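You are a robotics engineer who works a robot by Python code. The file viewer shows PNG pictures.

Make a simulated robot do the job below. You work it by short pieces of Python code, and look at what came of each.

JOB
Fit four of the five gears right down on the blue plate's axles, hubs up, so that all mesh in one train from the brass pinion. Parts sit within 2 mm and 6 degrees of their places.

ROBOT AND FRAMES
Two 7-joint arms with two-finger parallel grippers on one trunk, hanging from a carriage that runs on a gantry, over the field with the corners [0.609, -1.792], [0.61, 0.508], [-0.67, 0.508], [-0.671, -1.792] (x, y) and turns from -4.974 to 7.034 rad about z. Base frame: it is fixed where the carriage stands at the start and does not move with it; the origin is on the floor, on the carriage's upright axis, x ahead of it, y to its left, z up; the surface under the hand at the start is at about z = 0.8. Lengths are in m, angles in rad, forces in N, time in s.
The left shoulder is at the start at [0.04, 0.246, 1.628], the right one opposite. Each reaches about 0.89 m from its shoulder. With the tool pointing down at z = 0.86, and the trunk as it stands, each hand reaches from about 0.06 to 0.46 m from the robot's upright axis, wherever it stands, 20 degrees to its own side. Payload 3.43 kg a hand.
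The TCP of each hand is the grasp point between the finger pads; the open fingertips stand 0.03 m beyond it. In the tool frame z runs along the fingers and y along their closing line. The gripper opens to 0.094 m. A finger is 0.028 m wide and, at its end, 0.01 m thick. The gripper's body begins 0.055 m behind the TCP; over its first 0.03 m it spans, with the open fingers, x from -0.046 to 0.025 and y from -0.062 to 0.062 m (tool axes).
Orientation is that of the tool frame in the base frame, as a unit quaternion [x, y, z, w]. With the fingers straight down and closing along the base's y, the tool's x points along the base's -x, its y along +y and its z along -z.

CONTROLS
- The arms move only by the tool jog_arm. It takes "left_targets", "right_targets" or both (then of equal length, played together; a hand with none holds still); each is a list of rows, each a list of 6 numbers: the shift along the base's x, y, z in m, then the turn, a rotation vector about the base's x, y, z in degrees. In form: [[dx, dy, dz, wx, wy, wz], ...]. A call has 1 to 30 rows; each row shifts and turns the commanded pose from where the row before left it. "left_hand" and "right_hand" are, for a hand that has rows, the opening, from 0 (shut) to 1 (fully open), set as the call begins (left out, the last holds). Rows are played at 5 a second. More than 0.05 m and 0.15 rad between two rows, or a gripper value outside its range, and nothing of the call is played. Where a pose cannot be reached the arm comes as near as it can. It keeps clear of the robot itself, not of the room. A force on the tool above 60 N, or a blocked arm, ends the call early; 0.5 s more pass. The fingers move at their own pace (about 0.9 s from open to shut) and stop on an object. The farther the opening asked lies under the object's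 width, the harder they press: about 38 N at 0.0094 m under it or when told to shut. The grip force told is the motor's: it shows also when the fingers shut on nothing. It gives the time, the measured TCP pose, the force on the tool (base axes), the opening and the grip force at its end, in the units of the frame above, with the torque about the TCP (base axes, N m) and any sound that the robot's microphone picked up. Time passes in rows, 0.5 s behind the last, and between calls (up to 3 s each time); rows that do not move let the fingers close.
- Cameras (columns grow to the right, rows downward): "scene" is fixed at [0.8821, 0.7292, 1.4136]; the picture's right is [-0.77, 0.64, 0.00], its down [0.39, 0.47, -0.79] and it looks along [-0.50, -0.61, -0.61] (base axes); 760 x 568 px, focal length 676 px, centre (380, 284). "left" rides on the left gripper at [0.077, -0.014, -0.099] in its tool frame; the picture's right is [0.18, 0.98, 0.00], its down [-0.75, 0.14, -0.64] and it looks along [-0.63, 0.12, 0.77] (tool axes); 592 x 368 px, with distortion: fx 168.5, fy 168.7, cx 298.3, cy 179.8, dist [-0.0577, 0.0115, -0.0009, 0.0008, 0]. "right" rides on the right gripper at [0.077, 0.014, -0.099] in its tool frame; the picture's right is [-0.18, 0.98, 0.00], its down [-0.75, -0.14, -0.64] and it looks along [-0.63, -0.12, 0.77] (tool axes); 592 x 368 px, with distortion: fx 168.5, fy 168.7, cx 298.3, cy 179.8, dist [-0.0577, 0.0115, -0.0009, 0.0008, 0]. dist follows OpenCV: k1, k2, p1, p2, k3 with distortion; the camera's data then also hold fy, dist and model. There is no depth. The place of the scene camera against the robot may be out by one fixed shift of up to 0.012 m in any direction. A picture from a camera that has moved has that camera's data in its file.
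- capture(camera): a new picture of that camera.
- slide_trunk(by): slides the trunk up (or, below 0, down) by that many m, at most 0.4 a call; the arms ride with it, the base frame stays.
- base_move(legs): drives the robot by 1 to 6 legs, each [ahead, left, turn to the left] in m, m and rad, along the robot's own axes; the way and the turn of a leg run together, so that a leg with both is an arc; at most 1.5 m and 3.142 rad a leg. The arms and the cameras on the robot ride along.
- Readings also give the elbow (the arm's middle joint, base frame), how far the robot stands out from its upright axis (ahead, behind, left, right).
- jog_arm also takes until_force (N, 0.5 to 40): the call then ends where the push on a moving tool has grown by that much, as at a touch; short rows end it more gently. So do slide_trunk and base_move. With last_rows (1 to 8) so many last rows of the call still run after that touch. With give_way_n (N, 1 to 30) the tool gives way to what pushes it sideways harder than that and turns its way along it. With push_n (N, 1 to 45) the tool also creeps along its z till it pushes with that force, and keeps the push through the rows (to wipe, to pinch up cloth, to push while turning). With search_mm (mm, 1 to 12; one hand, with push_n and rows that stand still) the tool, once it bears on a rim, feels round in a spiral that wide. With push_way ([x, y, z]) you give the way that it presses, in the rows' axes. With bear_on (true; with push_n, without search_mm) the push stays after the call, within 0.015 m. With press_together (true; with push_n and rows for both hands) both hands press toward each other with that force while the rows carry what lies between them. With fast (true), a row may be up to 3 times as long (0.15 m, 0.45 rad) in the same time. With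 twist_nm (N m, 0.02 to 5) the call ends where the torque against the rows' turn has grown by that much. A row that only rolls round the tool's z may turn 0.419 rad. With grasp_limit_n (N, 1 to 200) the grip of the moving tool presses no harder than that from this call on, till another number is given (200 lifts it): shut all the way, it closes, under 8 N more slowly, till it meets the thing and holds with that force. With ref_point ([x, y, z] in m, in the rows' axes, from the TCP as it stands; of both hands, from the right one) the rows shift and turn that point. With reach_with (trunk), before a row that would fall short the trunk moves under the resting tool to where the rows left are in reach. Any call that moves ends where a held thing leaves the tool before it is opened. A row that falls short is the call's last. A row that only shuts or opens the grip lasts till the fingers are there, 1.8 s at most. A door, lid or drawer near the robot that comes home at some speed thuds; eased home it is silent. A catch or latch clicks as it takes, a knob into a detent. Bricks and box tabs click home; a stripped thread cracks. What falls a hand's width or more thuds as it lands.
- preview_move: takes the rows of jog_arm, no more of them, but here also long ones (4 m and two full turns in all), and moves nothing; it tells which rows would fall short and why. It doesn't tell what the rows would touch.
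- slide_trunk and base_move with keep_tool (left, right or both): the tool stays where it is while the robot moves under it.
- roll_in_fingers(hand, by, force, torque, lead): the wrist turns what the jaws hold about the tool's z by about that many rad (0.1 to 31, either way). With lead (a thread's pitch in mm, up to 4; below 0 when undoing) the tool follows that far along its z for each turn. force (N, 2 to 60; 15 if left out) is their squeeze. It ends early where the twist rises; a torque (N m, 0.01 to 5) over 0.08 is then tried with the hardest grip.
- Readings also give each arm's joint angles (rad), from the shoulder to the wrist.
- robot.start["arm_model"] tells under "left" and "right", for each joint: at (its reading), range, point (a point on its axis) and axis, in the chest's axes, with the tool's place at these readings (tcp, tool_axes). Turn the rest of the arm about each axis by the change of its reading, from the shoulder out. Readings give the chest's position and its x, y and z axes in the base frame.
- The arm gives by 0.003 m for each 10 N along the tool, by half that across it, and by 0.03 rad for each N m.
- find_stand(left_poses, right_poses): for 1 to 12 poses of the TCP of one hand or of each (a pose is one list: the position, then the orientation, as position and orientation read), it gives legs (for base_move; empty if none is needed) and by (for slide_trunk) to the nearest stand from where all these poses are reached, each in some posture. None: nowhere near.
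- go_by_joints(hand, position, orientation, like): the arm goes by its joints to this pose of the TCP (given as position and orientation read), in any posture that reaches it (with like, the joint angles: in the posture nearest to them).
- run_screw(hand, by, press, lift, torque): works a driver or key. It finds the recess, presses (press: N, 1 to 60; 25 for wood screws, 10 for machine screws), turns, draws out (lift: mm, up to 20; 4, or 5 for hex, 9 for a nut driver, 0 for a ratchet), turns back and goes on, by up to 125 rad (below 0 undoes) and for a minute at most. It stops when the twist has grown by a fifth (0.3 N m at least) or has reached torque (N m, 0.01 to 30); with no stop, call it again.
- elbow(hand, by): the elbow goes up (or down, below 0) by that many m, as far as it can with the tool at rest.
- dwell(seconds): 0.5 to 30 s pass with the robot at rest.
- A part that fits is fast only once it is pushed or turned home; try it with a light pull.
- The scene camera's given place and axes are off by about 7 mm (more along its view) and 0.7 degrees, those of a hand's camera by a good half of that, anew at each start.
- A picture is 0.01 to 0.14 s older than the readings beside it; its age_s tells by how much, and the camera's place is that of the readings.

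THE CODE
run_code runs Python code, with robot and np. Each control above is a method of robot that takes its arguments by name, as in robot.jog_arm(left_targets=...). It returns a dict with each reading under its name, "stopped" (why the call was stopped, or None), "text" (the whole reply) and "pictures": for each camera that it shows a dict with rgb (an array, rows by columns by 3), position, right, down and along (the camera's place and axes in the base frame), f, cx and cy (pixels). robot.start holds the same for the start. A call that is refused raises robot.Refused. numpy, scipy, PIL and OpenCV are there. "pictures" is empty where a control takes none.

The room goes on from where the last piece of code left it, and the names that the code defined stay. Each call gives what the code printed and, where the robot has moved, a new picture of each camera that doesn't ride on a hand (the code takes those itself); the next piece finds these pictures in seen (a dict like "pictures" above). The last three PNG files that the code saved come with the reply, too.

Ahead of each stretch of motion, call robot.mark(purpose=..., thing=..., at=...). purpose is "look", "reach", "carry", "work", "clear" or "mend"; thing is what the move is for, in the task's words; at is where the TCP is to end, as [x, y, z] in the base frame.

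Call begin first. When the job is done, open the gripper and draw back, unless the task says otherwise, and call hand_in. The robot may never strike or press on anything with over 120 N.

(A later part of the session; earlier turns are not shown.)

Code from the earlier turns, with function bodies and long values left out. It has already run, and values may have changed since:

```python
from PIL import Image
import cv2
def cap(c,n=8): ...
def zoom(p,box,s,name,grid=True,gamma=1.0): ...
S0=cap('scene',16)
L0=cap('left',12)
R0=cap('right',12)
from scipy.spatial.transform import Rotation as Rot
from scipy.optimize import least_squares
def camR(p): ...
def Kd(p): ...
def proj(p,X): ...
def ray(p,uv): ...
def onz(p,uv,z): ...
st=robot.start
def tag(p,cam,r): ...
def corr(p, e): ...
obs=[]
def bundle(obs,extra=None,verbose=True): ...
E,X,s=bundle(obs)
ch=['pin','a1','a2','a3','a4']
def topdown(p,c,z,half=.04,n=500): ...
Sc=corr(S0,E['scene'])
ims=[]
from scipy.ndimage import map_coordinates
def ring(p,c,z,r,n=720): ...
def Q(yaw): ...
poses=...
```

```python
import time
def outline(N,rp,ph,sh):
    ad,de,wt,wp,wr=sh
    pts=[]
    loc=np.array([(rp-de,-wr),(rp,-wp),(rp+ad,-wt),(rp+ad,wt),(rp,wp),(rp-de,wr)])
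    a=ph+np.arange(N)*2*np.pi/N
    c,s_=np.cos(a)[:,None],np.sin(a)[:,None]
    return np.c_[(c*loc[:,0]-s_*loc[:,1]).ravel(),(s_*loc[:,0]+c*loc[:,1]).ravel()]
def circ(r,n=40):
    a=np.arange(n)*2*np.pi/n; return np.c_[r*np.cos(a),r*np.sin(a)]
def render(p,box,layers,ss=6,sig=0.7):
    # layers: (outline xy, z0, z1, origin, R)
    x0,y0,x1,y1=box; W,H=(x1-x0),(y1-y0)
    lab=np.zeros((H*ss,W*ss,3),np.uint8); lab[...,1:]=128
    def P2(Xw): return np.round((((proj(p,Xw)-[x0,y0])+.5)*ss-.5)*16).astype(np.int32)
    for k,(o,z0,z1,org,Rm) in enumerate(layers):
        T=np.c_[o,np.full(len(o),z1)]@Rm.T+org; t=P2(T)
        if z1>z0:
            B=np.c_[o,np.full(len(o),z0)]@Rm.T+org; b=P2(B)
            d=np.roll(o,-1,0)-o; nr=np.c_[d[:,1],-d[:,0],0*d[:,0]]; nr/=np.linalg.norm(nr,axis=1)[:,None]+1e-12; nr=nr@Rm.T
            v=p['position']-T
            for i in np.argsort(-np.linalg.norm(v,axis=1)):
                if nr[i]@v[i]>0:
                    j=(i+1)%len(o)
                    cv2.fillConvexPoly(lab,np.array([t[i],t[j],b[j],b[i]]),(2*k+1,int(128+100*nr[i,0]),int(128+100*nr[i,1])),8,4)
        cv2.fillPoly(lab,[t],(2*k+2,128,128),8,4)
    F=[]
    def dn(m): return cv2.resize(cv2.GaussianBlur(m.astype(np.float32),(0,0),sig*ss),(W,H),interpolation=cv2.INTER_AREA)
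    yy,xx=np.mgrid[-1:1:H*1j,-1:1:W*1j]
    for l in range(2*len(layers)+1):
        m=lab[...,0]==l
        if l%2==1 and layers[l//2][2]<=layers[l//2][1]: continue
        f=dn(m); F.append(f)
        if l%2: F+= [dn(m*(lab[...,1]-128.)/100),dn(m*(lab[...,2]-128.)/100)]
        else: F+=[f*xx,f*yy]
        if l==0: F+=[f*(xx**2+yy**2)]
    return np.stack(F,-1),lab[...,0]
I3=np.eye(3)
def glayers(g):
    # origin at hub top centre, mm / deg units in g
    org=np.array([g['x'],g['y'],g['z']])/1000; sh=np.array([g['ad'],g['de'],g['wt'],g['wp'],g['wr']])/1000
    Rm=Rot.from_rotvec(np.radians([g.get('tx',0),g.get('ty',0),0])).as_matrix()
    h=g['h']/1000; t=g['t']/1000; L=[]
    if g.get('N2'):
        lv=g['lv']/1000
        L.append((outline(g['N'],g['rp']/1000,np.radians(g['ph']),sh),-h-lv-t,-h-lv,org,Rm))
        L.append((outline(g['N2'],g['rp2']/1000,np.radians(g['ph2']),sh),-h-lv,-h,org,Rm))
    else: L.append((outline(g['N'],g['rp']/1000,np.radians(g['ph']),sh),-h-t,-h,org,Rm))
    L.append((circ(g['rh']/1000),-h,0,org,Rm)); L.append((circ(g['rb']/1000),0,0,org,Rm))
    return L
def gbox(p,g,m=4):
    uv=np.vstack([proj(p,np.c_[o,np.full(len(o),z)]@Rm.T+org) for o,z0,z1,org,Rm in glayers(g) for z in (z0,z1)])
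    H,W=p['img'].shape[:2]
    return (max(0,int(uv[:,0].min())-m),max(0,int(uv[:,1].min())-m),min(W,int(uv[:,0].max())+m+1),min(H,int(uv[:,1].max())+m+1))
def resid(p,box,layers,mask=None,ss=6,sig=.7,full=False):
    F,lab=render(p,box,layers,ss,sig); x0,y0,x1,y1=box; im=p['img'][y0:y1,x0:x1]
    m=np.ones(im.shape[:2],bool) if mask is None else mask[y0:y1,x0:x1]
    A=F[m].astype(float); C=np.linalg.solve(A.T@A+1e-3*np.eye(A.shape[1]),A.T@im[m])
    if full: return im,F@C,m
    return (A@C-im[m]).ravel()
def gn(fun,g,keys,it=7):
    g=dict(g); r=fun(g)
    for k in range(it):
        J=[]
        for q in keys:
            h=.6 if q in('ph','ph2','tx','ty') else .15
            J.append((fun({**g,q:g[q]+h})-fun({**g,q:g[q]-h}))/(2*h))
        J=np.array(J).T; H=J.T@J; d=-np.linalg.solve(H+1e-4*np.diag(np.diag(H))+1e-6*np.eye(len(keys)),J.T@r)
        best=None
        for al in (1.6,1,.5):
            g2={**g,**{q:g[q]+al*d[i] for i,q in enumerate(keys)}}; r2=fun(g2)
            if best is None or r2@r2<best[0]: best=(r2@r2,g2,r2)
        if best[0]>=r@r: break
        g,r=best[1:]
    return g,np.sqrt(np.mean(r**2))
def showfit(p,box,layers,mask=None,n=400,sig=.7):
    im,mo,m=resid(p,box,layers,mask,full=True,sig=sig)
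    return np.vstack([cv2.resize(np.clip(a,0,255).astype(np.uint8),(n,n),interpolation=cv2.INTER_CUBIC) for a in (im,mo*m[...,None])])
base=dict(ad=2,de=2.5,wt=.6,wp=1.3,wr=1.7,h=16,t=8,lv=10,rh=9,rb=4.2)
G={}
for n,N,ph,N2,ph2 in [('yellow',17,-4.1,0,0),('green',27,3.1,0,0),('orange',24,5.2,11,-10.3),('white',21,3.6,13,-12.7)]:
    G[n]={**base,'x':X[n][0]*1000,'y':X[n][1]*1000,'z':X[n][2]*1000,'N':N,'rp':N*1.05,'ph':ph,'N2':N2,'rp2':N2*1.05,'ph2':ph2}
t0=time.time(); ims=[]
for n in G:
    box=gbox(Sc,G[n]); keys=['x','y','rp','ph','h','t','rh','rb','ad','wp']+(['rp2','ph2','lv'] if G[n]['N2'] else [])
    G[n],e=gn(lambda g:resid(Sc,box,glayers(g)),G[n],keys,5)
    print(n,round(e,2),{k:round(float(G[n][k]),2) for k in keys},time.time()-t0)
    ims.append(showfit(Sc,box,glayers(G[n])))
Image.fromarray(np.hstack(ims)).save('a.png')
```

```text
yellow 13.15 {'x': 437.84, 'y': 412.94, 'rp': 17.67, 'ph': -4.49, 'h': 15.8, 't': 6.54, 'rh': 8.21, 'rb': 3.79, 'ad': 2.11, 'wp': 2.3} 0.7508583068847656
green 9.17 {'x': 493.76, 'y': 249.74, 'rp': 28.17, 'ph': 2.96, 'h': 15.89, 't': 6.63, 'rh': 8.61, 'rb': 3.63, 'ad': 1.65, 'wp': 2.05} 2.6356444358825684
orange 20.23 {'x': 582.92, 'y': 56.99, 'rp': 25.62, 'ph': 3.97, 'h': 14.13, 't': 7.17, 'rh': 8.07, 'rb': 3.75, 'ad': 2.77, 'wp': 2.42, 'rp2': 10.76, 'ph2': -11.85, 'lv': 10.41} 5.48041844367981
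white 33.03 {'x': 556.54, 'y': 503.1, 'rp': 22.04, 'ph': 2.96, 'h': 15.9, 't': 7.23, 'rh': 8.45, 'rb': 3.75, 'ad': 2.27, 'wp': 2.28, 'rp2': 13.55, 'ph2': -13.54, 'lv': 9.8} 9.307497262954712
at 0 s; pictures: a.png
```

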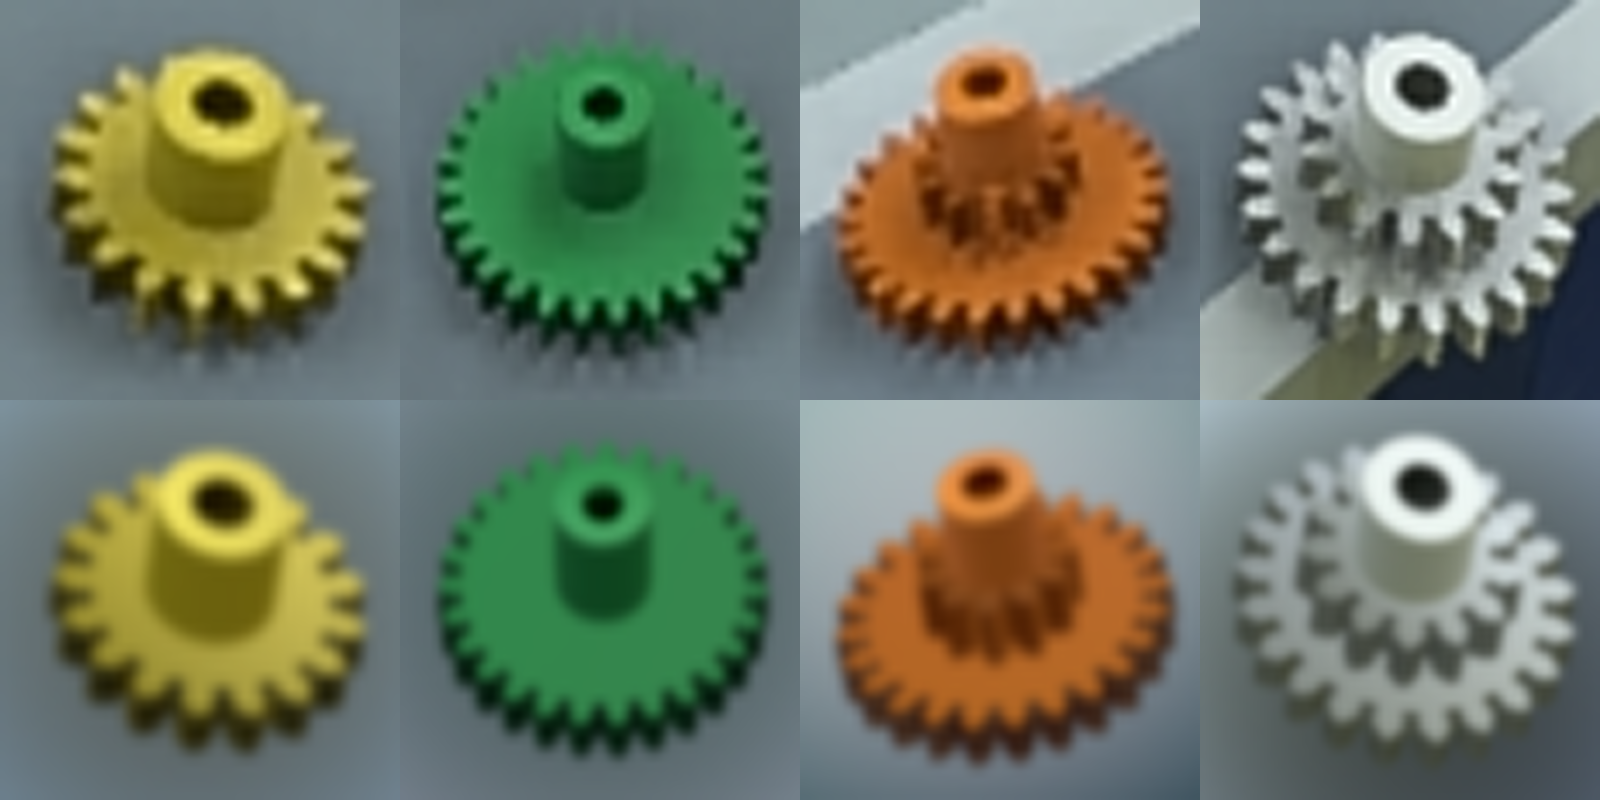

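```python
base=dict(ad=2,de=2.5,wt=.6,wp=1.4,wr=1.7,h=16,t=7,lv=10,rh=8.7,rb=4.)
for n in G:
    g={**G[n],**base}; box=gbox(Sc,g); out=[]
    g['rp']={'yellow':18,'green':28,'orange':26,'white':22}[n]
    if g['N2']: g['rp2']={'orange':12,'white':14}[n]
    for key,pk,rk in [('N','ph','rp')]+([('N2','ph2','rp2')] if g['N2'] else []):
        out=[]
        for N in range(g[rk]-2,g[rk]+2):
            es=[(np.sqrt(np.mean(resid(Sc,box,glayers({**g,key:N,pk:ph}),ss=4,sig=.5)**2)),ph) for ph in np.arange(8)*360/N/8]
            out.append((*min(es),N))
        print(n,key,[(o[2],round(o[0],2)) for o in out])
        e,g[pk],g[key]=min(out)
    G[n]=g
ims=[]
for n in G:
    box=gbox(Sc,G[n]); keys=['x','y','rp','ph','h','t','rh','rb','ad','wp']+(['rp2','ph2','lv'] if G[n]['N2'] else [])
    G[n],e=gn(lambda g:resid(Sc,box,glayers(g),sig=.45),G[n],keys,5)
    print(n,round(e,2),{k:round(float(G[n][k]),2) for k in keys+['N','N2']})
    ims.append(showfit(Sc,box,glayers(G[n]),sig=.45))
Image.fromarray(np.hstack(ims)).save('a.png')
```

```text
yellow N [(16, np.float64(18.15)), (17, np.float64(14.87)), (18, np.float64(17.74)), (19, np.float64(17.38))]
green N [(26, np.float64(11.77)), (27, np.float64(9.72)), (28, np.float64(10.61)), (29, np.float64(13.0))]
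orange N [(24, np.float64(22.09)), (25, np.float64(22.26)), (26, np.float64(22.56)), (27, np.float64(22.26))]
orange N2 [(10, np.float64(21.98)), (11, np.float64(22.01)), (12, np.float64(22.01)), (13, np.float64(22.01))]
white N [(20, np.float64(35.79)), (21, np.float64(33.94)), (22, np.float64(34.92)), (23, np.float64(34.9))]
white N2 [(12, np.float64(34.81)), (13, np.float64(33.91)), (14, np.float64(34.25)), (15, np.float64(34.34))]
yellow 12.93 {'x': 437.95, 'y': 412.95, 'rp': 17.88, 'ph': 16.6, 'h': 15.42, 't': 7.16, 'rh': 8.33, 'rb': 3.69, 'ad': 1.76, 'wp': 2.19, 'N': 17.0, 'N2': 0.0}
green 9.01 {'x': 493.97, 'y': 249.97, 'rp': 28.18, 'ph': 2.96, 'h': 15.55, 't': 6.84, 'rh': 8.51, 'rb': 3.63, 'ad': 1.52, 'wp': 1.94, 'N': 27.0, 'N2': 0.0}
orange 20.97 {'x': 583.01, 'y': 56.91, 'rp': 26.11, 'ph': 4.31, 'h': 16.61, 't': 7.22, 'rh': 8.29, 'rb': 3.82, 'ad': 1.9, 'wp': 2.48, 'rp2': 12.15, 'ph2': 1.48, 'lv': 8.01, 'N': 24.0, 'N2': 10.0}
white 32.99 {'x': 556.51, 'y': 503.06, 'rp': 22.01, 'ph': 2.95, 'h': 15.96, 't': 7.67, 'rh': 8.46, 'rb': 3.77, 'ad': 2.2, 'wp': 2.16, 'rp2': 13.59, 'ph2': 14.15, 'lv': 9.77, 'N': 21.0, 'N2': 13.0}
at 0 s; pictures: a.png
```

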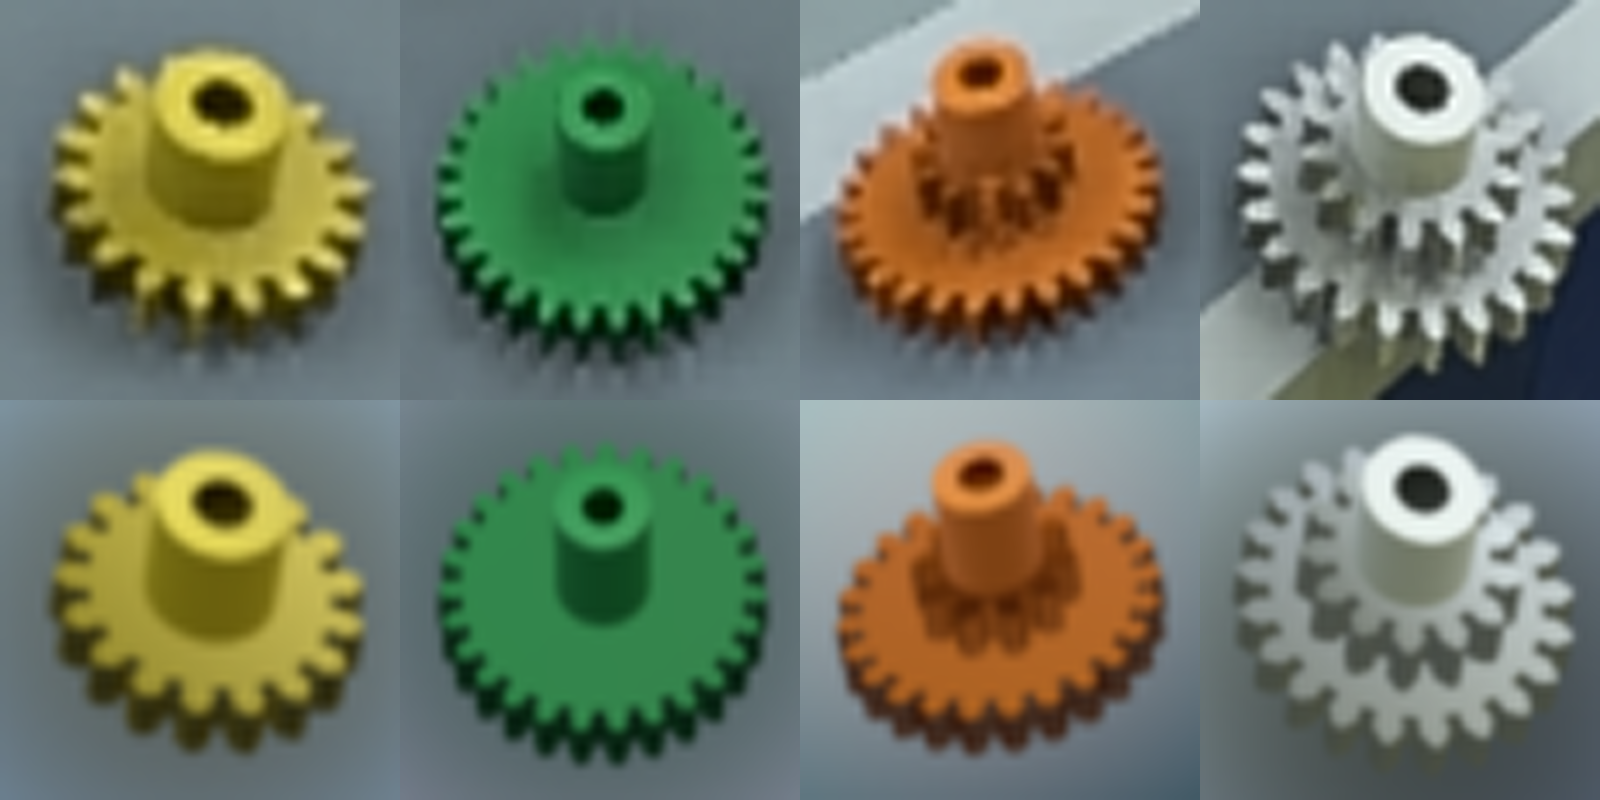

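```python
def polar(p,c,z,r0,r1,h=140,n=1440):
    rs=np.linspace(r1,r0,h); a=np.arange(n)*2*np.pi/n
    rr,aa=np.meshgrid(rs,a,indexing='ij')
    uv=proj(p,np.c_[c[0]+(rr*np.cos(aa)).ravel(),c[1]+(rr*np.sin(aa)).ravel(),np.full(h*n,z)]).astype(np.float32)
    im=np.ascontiguousarray(np.clip(cv2.remap(p['img'].astype(np.float32),uv[:,0].reshape(h,n),uv[:,1].reshape(h,n),cv2.INTER_LANCZOS4),0,255).astype(np.uint8))
    for d in range(0,360,30): cv2.putText(im,'|'+str(d),(d*n//360-2,h-4),0,.4,(255,255,255),1)
    return im
ims=[]
for n in G:
    g=G[n]; c=np.array([g['x'],g['y']])/1000
    if g['N2']:
        ims.append(polar(Sc,c,(g['z']-26)/1000,(g['rp']-6)/1000,(g['rp']+5)/1000))
        ims.append(polar(Sc,c,(g['z']-16)/1000,(g['rp2']-6)/1000,(g['rp2']+5)/1000))
    else: ims.append(polar(Sc,c,(g['z']-16)/1000,(g['rp']-6)/1000,(g['rp']+5)/1000))
ims.append(polar(Sc,X['pin'],X['pin'][2]-.001,.006,.017))
Image.fromarray(np.vstack(ims)).save('a.png')
Image.fromarray(np.hstack([cv2.resize(np.clip(S0['img'][y-30:y+30,x-30:x+30],0,255).astype(np.uint8),None,fx=12,fy=12,interpolation=cv2.INTER_NEAREST) for x,y in [(480,535),(494,422)]])).save('b.png')
```

```text
at 0 s; pictures: a.png, b.png
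```

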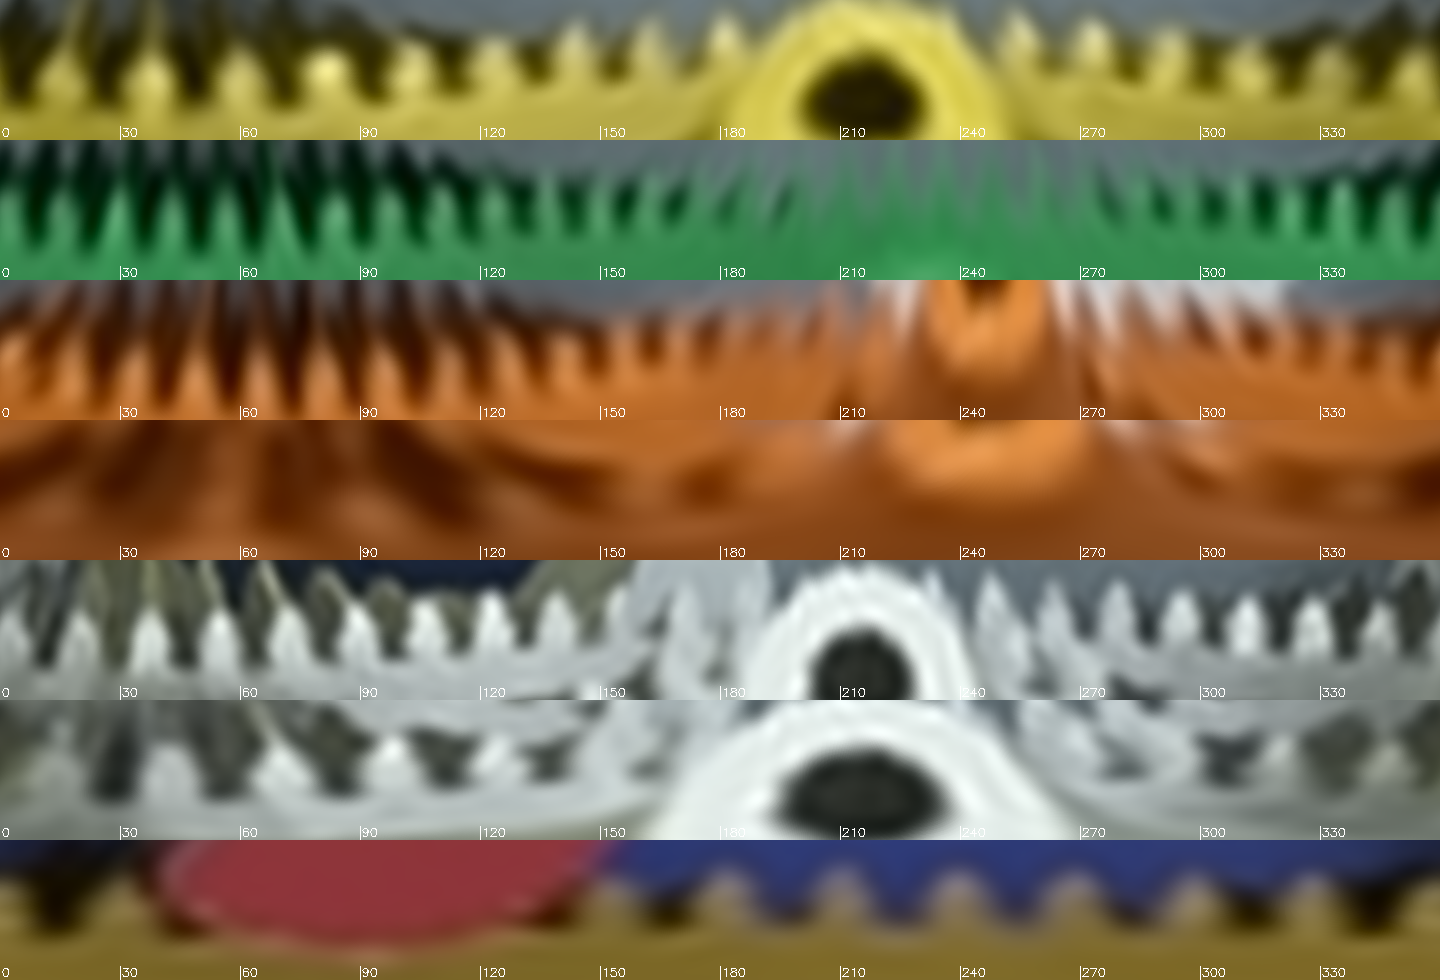

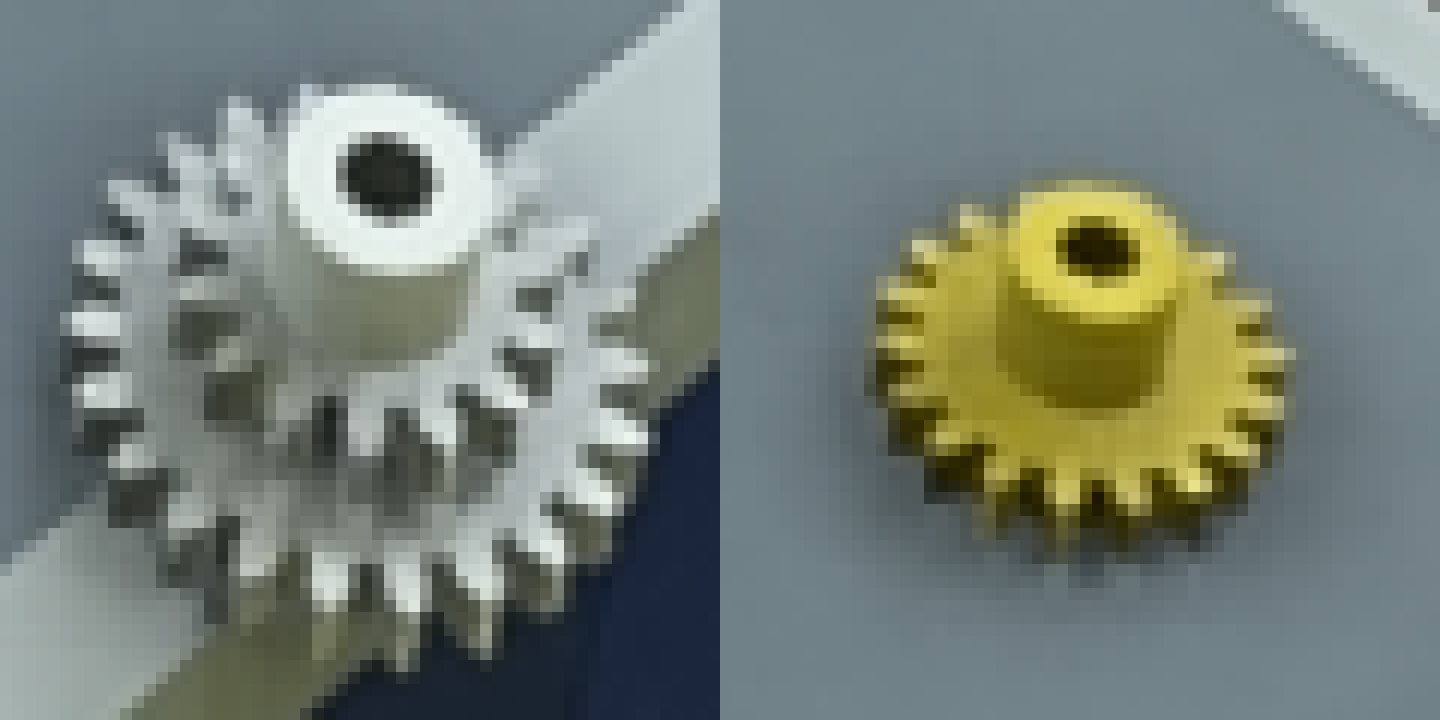

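```python
base=dict(ad=2,de=2.5,wt=.5,wp=1.3,wr=1.6,h=14,t=9.5,lv=10,rh=8.7,rb=4.)
def gmask(p,g,dil=1):
    H,W=p['img'].shape[:2]; box=gbox(p,g); F,lab=render(p,box,glayers(g),ss=2)
    m=np.zeros((H,W),np.uint8); m[box[1]:box[3],box[0]:box[2]]=F[...,0]<.6
    return (cv2.dilate(m,np.ones((3,3),np.uint8),iterations=dil) if dil else m)>0
def phscan(p,g,pk,key,mask=None,n=10,sig=.5):
    box=gbox(p,g)
    return min((np.sqrt(np.mean(resid(p,box,glayers({**g,pk:ph}),mask,ss=4,sig=sig)**2)),ph) for ph in np.arange(n)*360/g[key]/n)
ims=[]
for n in G:
    g={**G[n],**base,'x':X[n][0]*1e3,'y':X[n][1]*1e3}; box=gbox(Sc,g)
    g['rp']={'yellow':18,'green':28,'orange':26,'white':22}[n]
    if g['N2']: g['rp2']={'orange':12,'white':14}[n]
    m=gmask(Sc,g,0 if g['N2'] else 2)
    for key,pk,rk in [('N','ph','rp')]+([('N2','ph2','rp2')] if g['N2'] else []):
        out=[(*phscan(Sc,{**g,key:N},pk,key,m),N) for N in range(g[rk]-2,g[rk]+2)]
        print(n,key,[(o[2],round(float(o[0]),2)) for o in out])
        e,g[pk],g[key]=min(out)
    keys=['x','y','rp','ph','h','t','rh','rb','wp']+(['rp2','ph2','lv'] if G[n]['N2'] else [])
    G[n],e=gn(lambda g:resid(Sc,box,glayers(g),m,sig=.45),g,keys,6)
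    print(n,round(e,2),{k:round(float(G[n][k]),2) for k in keys+['N','N2']})
    ims.append(showfit(Sc,box,glayers(G[n]),m,sig=.45))
Image.fromarray(np.hstack(ims)).save('a.png')
```

```text
yellow N [(16, 22.84), (17, 22.05), (18, 15.54), (19, 19.47)]
yellow 12.23 {'x': 437.9, 'y': 412.83, 'rp': 18.18, 'ph': 17.92, 'h': 14.21, 't': 7.02, 'rh': 8.51, 'rb': 3.67, 'wp': 2.02, 'N': 18.0, 'N2': 0.0}
green N [(26, 14.91), (27, 13.84), (28, 11.47), (29, 13.33)]
green 9.18 {'x': 493.98, 'y': 249.96, 'rp': 28.15, 'ph': 4.76, 'h': 14.51, 't': 7.21, 'rh': 8.68, 'rb': 3.61, 'wp': 2.03, 'N': 28.0, 'N2': 0.0}
orange N [(24, 18.31), (25, 17.86), (26, 15.48), (27, 18.28)]
orange N2 [(10, 15.44), (11, 14.89), (12, 14.61), (13, 15.09)]
orange 12.78 {'x': 582.85, 'y': 56.51, 'rp': 26.28, 'ph': 9.59, 'h': 13.88, 't': 6.98, 'rh': 8.32, 'rb': 3.75, 'wp': 2.05, 'rp2': 11.68, 'ph2': 25.83, 'lv': 9.91, 'N': 26.0, 'N2': 12.0}
white N [(20, 34.19), (21, 34.27), (22, 30.21), (23, 33.13)]
white N2 [(12, 29.6), (13, 29.18), (14, 26.08), (15, 27.68)]
white 22.11 {'x': 556.55, 'y': 502.92, 'rp': 22.43, 'ph': 4.62, 'h': 14.21, 't': 11.07, 'rh': 8.48, 'rb': 3.76, 'wp': 2.04, 'rp2': 14.05, 'ph2': 16.29, 'lv': 9.57, 'N': 22.0, 'N2': 14.0}
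at 0 s; pictures: a.png
```

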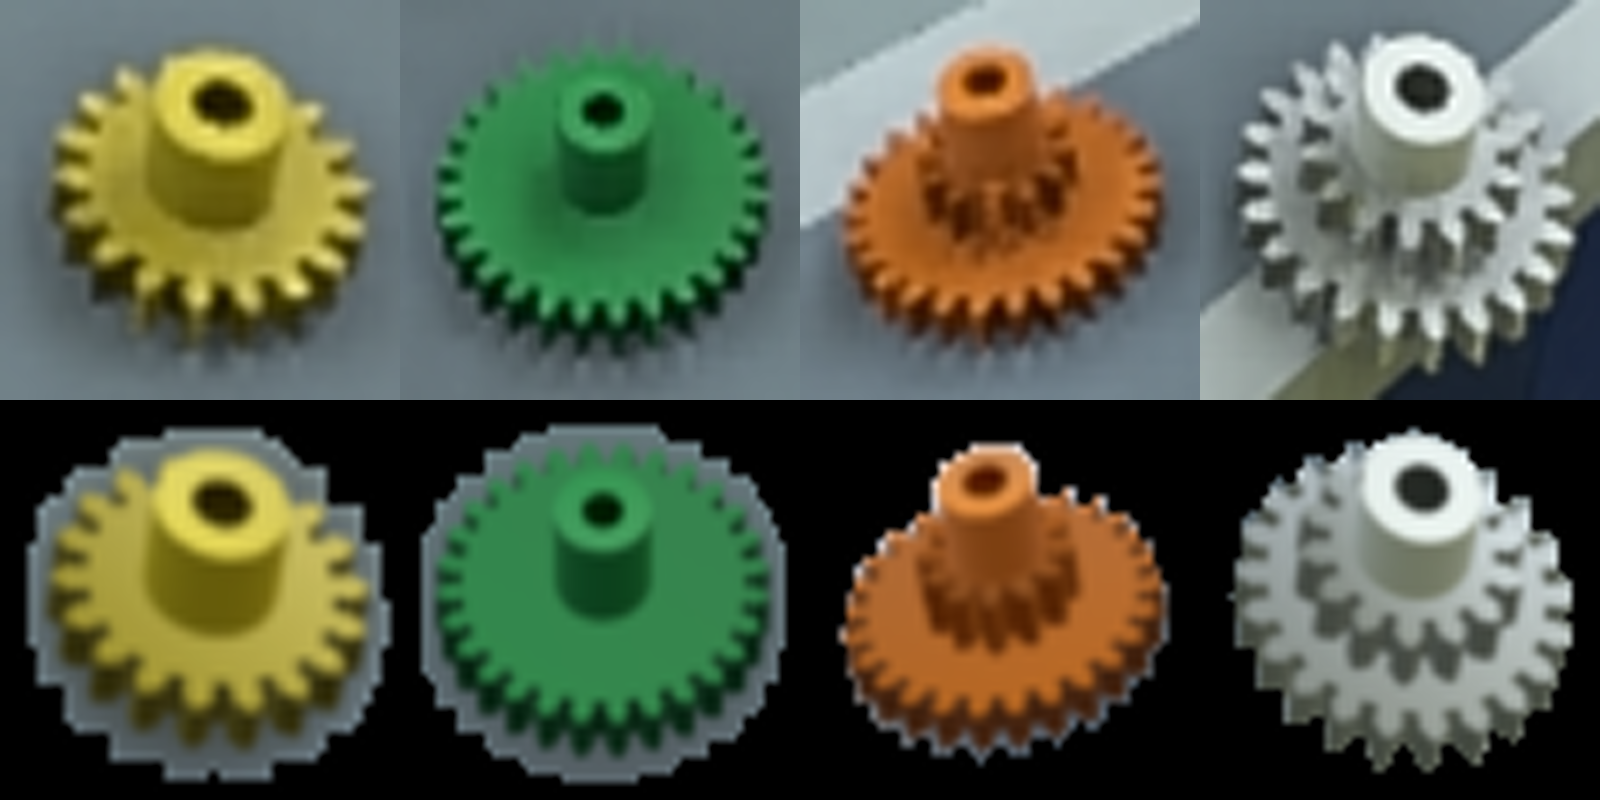

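```python
for ahead,down in [(0.2,0.2),(0.22,0.17)]:
    cur=np.array(st['left_position']); rows=[]; first=True
    for n,z in [('orange',.94),('orange',.845),('a1',.92),('a1',.855),('white',.92),('white',.845),('a2',.93),('green',.92),('green',.835),('a3',.93),('a3',.865),('yellow',.92),('yellow',.835),('a4',.93)]:
        t=np.array([X[n][0]-ahead,X[n][1],z+down]); rows.append([*map(float,t-cur),0,0,-90 if first else 0]); cur=t; first=False
    rr=[[-0.12,-0.31,0.05,0,0,0]]+[[0]*6]*(len(rows)-1)
    r=robot.preview_move(left_targets=rows,right_targets=rr); print(r['text'])
```

```text
left hand would fall short: row 1, 12, 13 (row 1: the arm would meet the robot's body; short by 0.245 m and 1.518 rad; another posture of the arm reaches the last pose; with reach_with the robot looks for a place from which the rows are in reach)
right hand would fall short: row 1, 2, 3, 4, 5, 6, 7, 8, 9, 10, 11, 12, 13, 14 (row 1: the arm would meet the robot's body; short by 0.038 m and 0.0 rad; another posture of the arm reaches the last pose; with reach_with the robot looks for a place from which the rows are in reach)
left hand would fall short: row 12 (row 12: the arm would meet the robot's body; short by 0.063 m and 0.0 rad; another posture of the arm reaches the last pose; with reach_with the robot looks for a place from which the rows are in reach)
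right hand would fall short: row 1, 2, 3, 4, 5, 6, 7, 8, 9, 10, 11, 12, 13, 14 (row 1: the arm would meet the robot's body; short by 0.038 m and 0.0 rad; another posture of the arm reaches the last pose; with reach_with the robot looks for a place from which the rows are in reach)
at 0 s; pictures: scene
```

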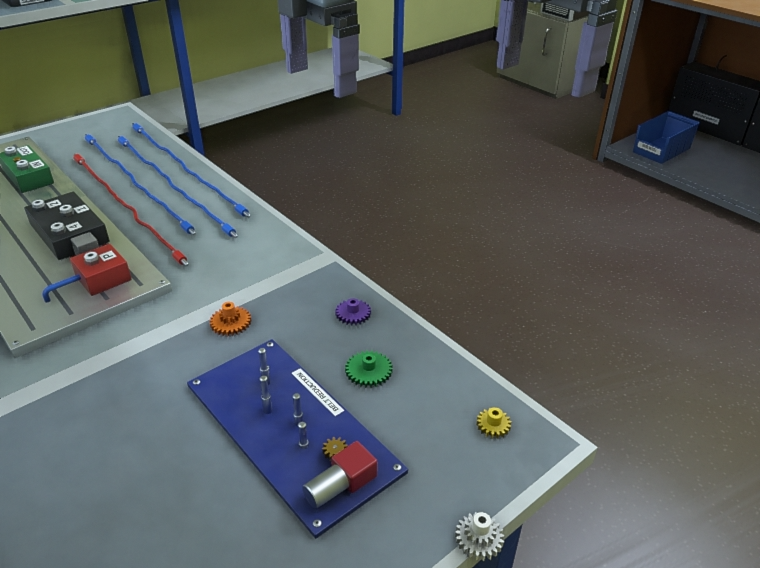

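```python
print(robot.preview_move(right_targets=[[-0.06,-0.28,0.0,0,0,0]])['text'])
for ahead,left,down,yaw in [(0.2,0,0.2,-90),(0.2,0,0.15,-90),(0.18,0.0,0.17,-90),(0.18,0.03,0.17,-90),(0.18,0.03,0.17,-100),(0.18,0.0,0.17,-70),(0.18,0.03,0.17,-80),(0.18,0.0,0.17,45),(0.18,0.0,0.17,0)]:
    cur=np.array(st['left_position']); rows=[]; first=True
    for n,z in [('orange',.94),('orange',.845),('a1',.92),('a1',.855),('white',.92),('white',.845),('a2',.93),('green',.92),('green',.835),('a3',.93),('a3',.865),('yellow',.92),('yellow',.835),('a4',.93)]:
        t=np.array([X[n][0]-ahead,X[n][1]-left,z+down]); rows.append([*map(float,t-cur),0,0,yaw if first else 0]); cur=t; first=False
    rows=[[0]*6]+rows
    rr=[[-0.06,-0.28,0.0,0,0,0]]+[[0]*6]*(len(rows)-1)
    r=robot.preview_move(left_targets=rows,right_targets=rr); print(ahead,left,down,yaw,r['text'])
```

```text
every row is in reach
0.2 0 0.2 -90 left hand would fall short: row 2, 13, 14 (row 2: the arm would meet the robot's body; short by 0.239 m and 1.484 rad; another posture of the arm reaches the last pose; with reach_with the robot looks for a place from which the rows are in reach)
0.2 0 0.15 -90 every row is in reach
0.18 0.0 0.17 -90 left hand would fall short: row 13 (row 13: the arm would meet the robot's body; short by 0.024 m and 0.0 rad; another posture of the arm reaches the last pose; with reach_with the robot looks for a place from which the rows are in reach)
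0.18 0.03 0.17 -90 left hand would fall short: row 13 (row 13: the arm would meet the robot's body; short by 0.031 m and 0.0 rad; another posture of the arm reaches the last pose; with reach_with the robot looks for a place from which the rows are in reach)
0.18 0.03 0.17 -100 left hand would fall short: row 13 (row 13: the arm would meet the robot's body; short by 0.033 m and 0.0 rad; another posture of the arm reaches the last pose; with reach_with the robot looks for a place from which the rows are in reach)
0.18 0.0 0.17 -70 left hand would fall short: row 13 (row 13: the arm would meet the robot's body; short by 0.023 m and 0.0 rad; another posture of the arm reaches the last pose; with reach_with the robot looks for a place from which the rows are in reach)
0.18 0.03 0.17 -80 left hand would fall short: row 13 (row 13: the arm would meet the robot's body; short by 0.028 m and 0.0 rad; another posture of the arm reaches the last pose; with reach_with the robot looks for a place from which the rows are in reach)
0.18 0.0 0.17 45 every row is in reach
0.18 0.0 0.17 0 left hand would fall short: row 13 (row 13: the arm would meet the robot's body; short by 0.01 m and 0.0 rad; another posture of the arm reaches the last pose; with reach_with the robot looks for a place from which the rows are in reach)
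at 0 s; pictures: scene
```

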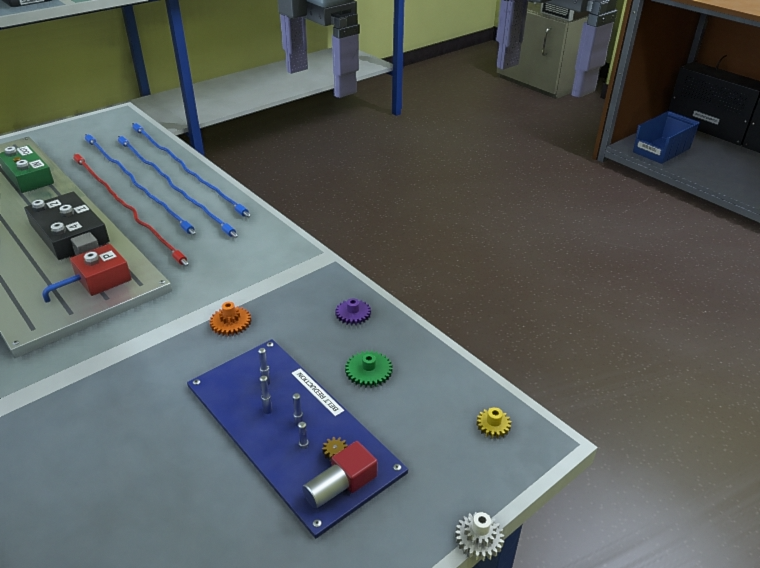

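```python
def rd(r,h='left'):
    global last
    last=r
    R=Rot.from_quat(r[h+'_orientation'])*Rot.from_quat([0,1,0,0]).inv()
    print('t',r['clock'],'stop',r['stopped'],'pos',r[h+'_position'],'ypr',R.as_euler('zyx',degrees=True).round(2),'F',r[h+'_wrist_force'],'T',r[h+'_torque'],'gap',r[h+'_finger_gap'],r[h+'_finger_force'])
def capL(n=8):
    p=tag(cap('left',n),'left',last); return p
robot.mark(purpose='reach',thing='orange gear',at=[0.583,0.056,0.848])
r=robot.base_move(legs=[[0.2,0,0]]); rd(r); L1=capL(); R1=tag(cap('right'),'right',r)
r=robot.slide_trunk(by=-0.14); rd(r); L2=capL(); R2=tag(cap('right'),'right',r)
print(r['text'])
for p in (L0,L1,L2): print(p['tR'].T@(p['position']-p['tp']), (camR(p)@p['tR']).ravel())
zoom(L1,(200,30,400,170),7,'a.png'); zoom(L2,(160,10,460,210),5,'b.png')
```

```text
t 1.8 stop None pos [0.4668, 0.2848, 1.1651] ypr [ 0.11  0.   -0.  ] F [-0.3, 0.0, 0.6] T [0.01, -0.02, -0.01] gap 0.094 0.0
t 4.1 stop None pos [0.4667, 0.2847, 1.0258] ypr [ 0.11  0.   -0.  ] F [-0.1, 1.4, 0.7] T [0.01, 0.01, 0.0] gap 0.094 0.0
clock: 4.1
left_position: [0.4667, 0.2847, 1.0258]
left_orientation: [-0.001, 1.0, 0.0, 0.0]
left_wrist_force: [-0.1, 1.4, 0.7]
left_torque: [0.01, 0.01, 0.0]
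left_finger_gap: 0.094
left_finger_force: 0.0
left_joint angles: [-0.473, -0.021, 0.096, 2.251, 0.117, -1.78, -0.209]
left_elbow: [0.1085, 0.2408, 1.1725]
right_position: [0.587, 0.0298, 0.9746]
right_orientation: [-0.002, 1.0, 0.0, 0.0]
right_wrist_force: [0.0, 0.3, 0.5]
right_torque: [0.02, 0.01, 0.0]
right_finger_gap: 0.0938
right_finger_force: 0.0
right_joint angles: [0.124, -0.094, -0.663, 1.52, 0.017, -1.677, 0.653]
right_elbow: [0.3044, -0.1931, 1.1563]
trunk travel left (down, up): [-0.641, 0.14]
robot x, y, heading: [0.1953, 0.0003, 0.005]
stands out: [0.445, 0.151, 0.346, 0.309]
chest position: [0.1966, 0.0014, 1.4882]
chest axes: [[1.0, 0.0034, 0.0], [-0.0034, 1.0, 0.0], [0.0, 0.0, 1.0]]
[ 0.079  -0.0124 -0.0979] [ 0.1827  0.9832 -0.0006 -0.7536  0.1396 -0.6423 -0.6314  0.1178  0.7664]
[ 0.0793 -0.0148 -0.0994] [ 0.1868  0.9824 -0.0007 -0.7536  0.1428 -0.6416 -0.6302  0.1204  0.767 ]
[ 0.0776 -0.0134 -0.0995] [ 0.1862  0.9825 -0.0008 -0.7534  0.1423 -0.642  -0.6307  0.1202  0.7667]
at 4 s; pictures: scene, a.png, b.png
```

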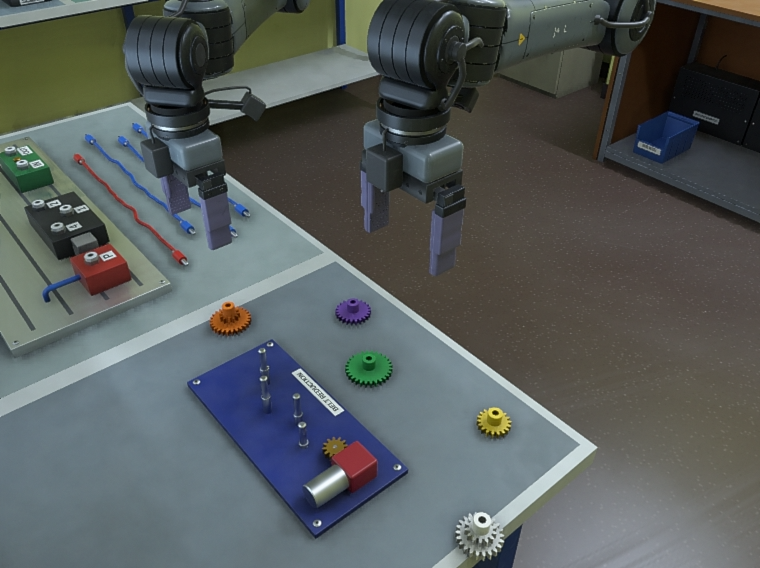

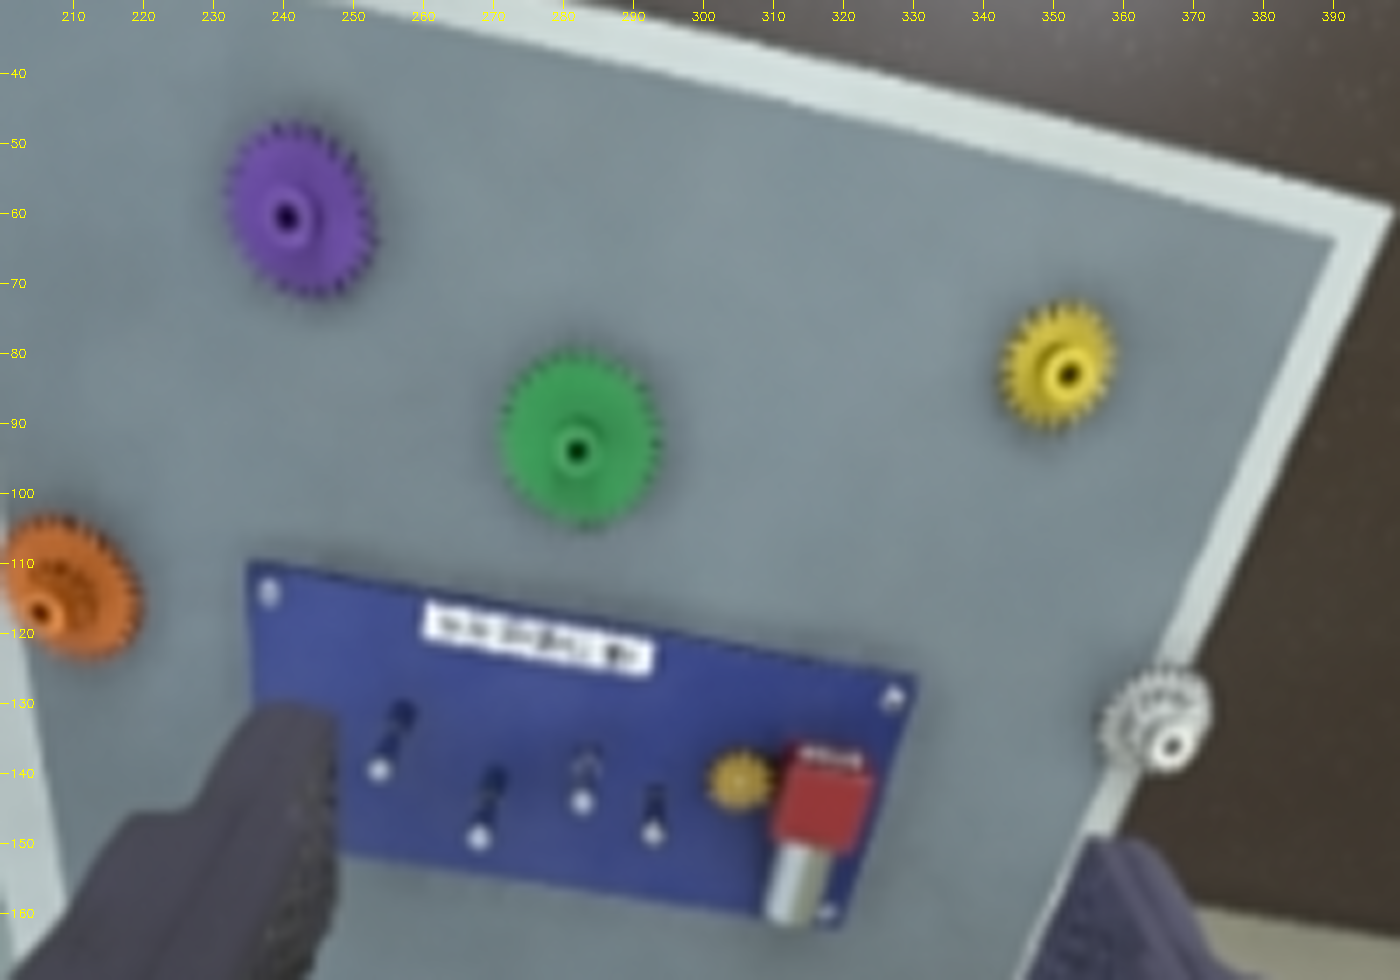

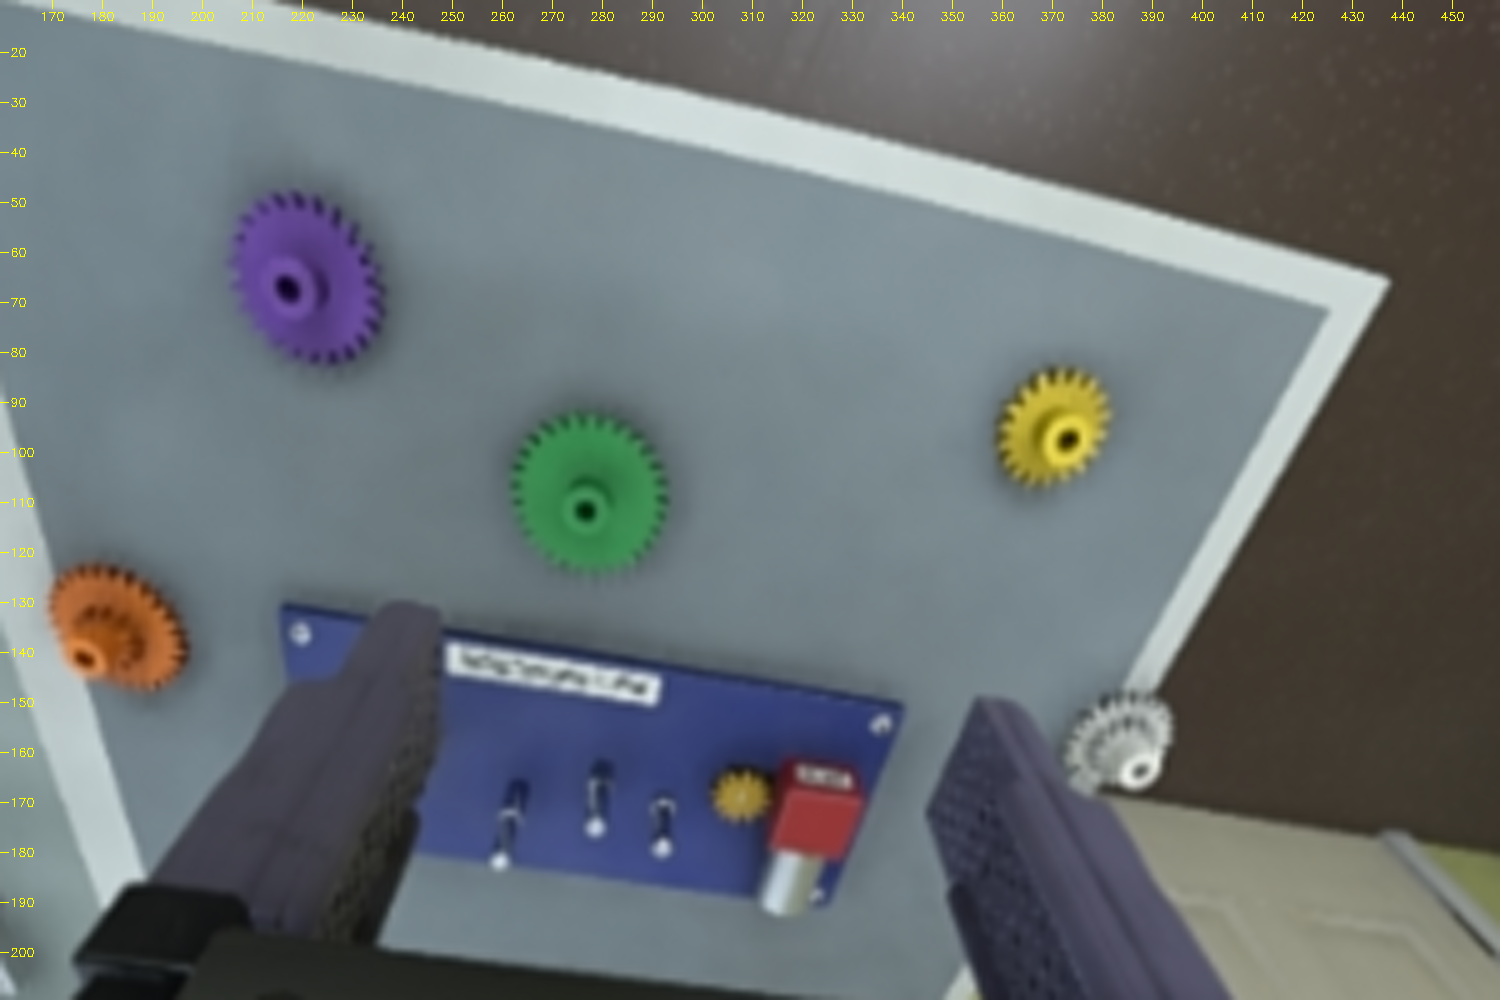

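```python
def Z(box,s,X_,Y_): return (box[0]+X_/s-.5,box[1]+Y_/s-.5)
for n,xy in dict(purple=(287,217),green=(577,451),yellow=(1069,375),orange=(40,613),white=(1172,747),a4=(380,769),a3=(479,837),a2=(582,801),a1=(653,833),pin=(739,782),sA=(269,592),sC=(893,697)).items(): obs.append((L1,n,Z((200,30),7,*xy)))
for n,xy in dict(purple=(288,289),green=(586,511),yellow=(1068,440),orange=(85,659),white=(1140,771),a3=(500,861),a2=(596,827),a1=(662,847),pin=(741,796),sA=(301,633),sC=(881,723)).items(): obs.append((L2,n,Z((160,10),5,*xy)))
cmd=np.array([0.4667,0.2847,1.0258]); cyaw=0.15
def path(wps,yaw=None,vmax=0.04,rad=0.04,nmin=3):
    # rounded polyline from the commanded pose, smooth speed profile
    pts=[cmd.copy()]+[np.array(w,float) for w in wps]; dense=[pts[0]]
    for i in range(1,len(pts)-1):
        a,b,c=pts[i-1:i+2]; la,lc=np.linalg.norm(a-b),np.linalg.norm(c-b)
        p0=b+(a-b)/la*min(rad,la*.5); p2=b+(c-b)/lc*min(rad,lc*.5)
        for t in np.linspace(0,1,12): dense.append((1-t)**2*p0+2*t*(1-t)*b+t*t*p2)
    dense.append(pts[-1]); D=np.array(dense); s=np.r_[0,np.cumsum(np.linalg.norm(np.diff(D,axis=0),axis=1))]
    dy=0 if yaw is None else yaw-cyaw
    n=int(max(nmin,np.ceil(s[-1]*1.5/vmax),np.ceil(abs(dy)*1.5/8)))
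    u=np.linspace(0,1,n+1); u=3*u*u-2*u**3
    Pp=np.stack([np.interp(u*s[-1],s,D[:,k]) for k in range(3)],1)
    return [[*map(float,d),0.,0.,float(w)] for d,w in zip(np.diff(Pp,axis=0),np.diff(u)*dy)]
log=[]
def jog(rows,**k):
    global cmd,cyaw
    r=robot.jog_arm(left_targets=rows,**k); a=np.array(rows).sum(0)
    cmd=cmd+a[:3]; cyaw+=a[5]; rd(r); print('  cmd',cmd,round(cyaw,2),'meas-cmd mm',((np.array(r['left_position'])-cmd)*1e3).round(1)); log.append((cmd.copy(),cyaw,r)); return r
rows=path([[0.583,0.056,0.915]],-90)
n=len(rows); u=np.clip(np.linspace(0,1.2,n+1),0,1); u=3*u*u-2*u**3
rr=[[-0.05*float(d),-0.28*float(d),0,0,0,0] for d in np.diff(u)]
pv=robot.preview_move(left_targets=rows,right_targets=rr)['text']; print(n,pv)
if pv.startswith('every'):
    robot.mark(purpose='reach',thing='orange gear',at=[0.583,0.056,0.848])
    r=jog(rows,right_targets=rr,left_hand=0.5)
    L3=capL(); S3=tag(cap('scene'),'scene',r)
    zoom(L3,(150,0,450,220),5,'a.png'); zoom(S3,(160,200,300,350),7,'b.png')
```

```text
17 every row is in reach
t 7.9 stop None pos [0.584, 0.0563, 0.9149] ypr [-90.     0.    -0.16] F [-0.4, -0.2, 0.6] T [0.01, 0.02, 0.0] gap 0.0472 0.1
  cmd [0.583 0.056 0.915] -90.0 meas-cmd mm [ 1.   0.3 -0.1]
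at 8 s; pictures: scene, a.png, b.png
```

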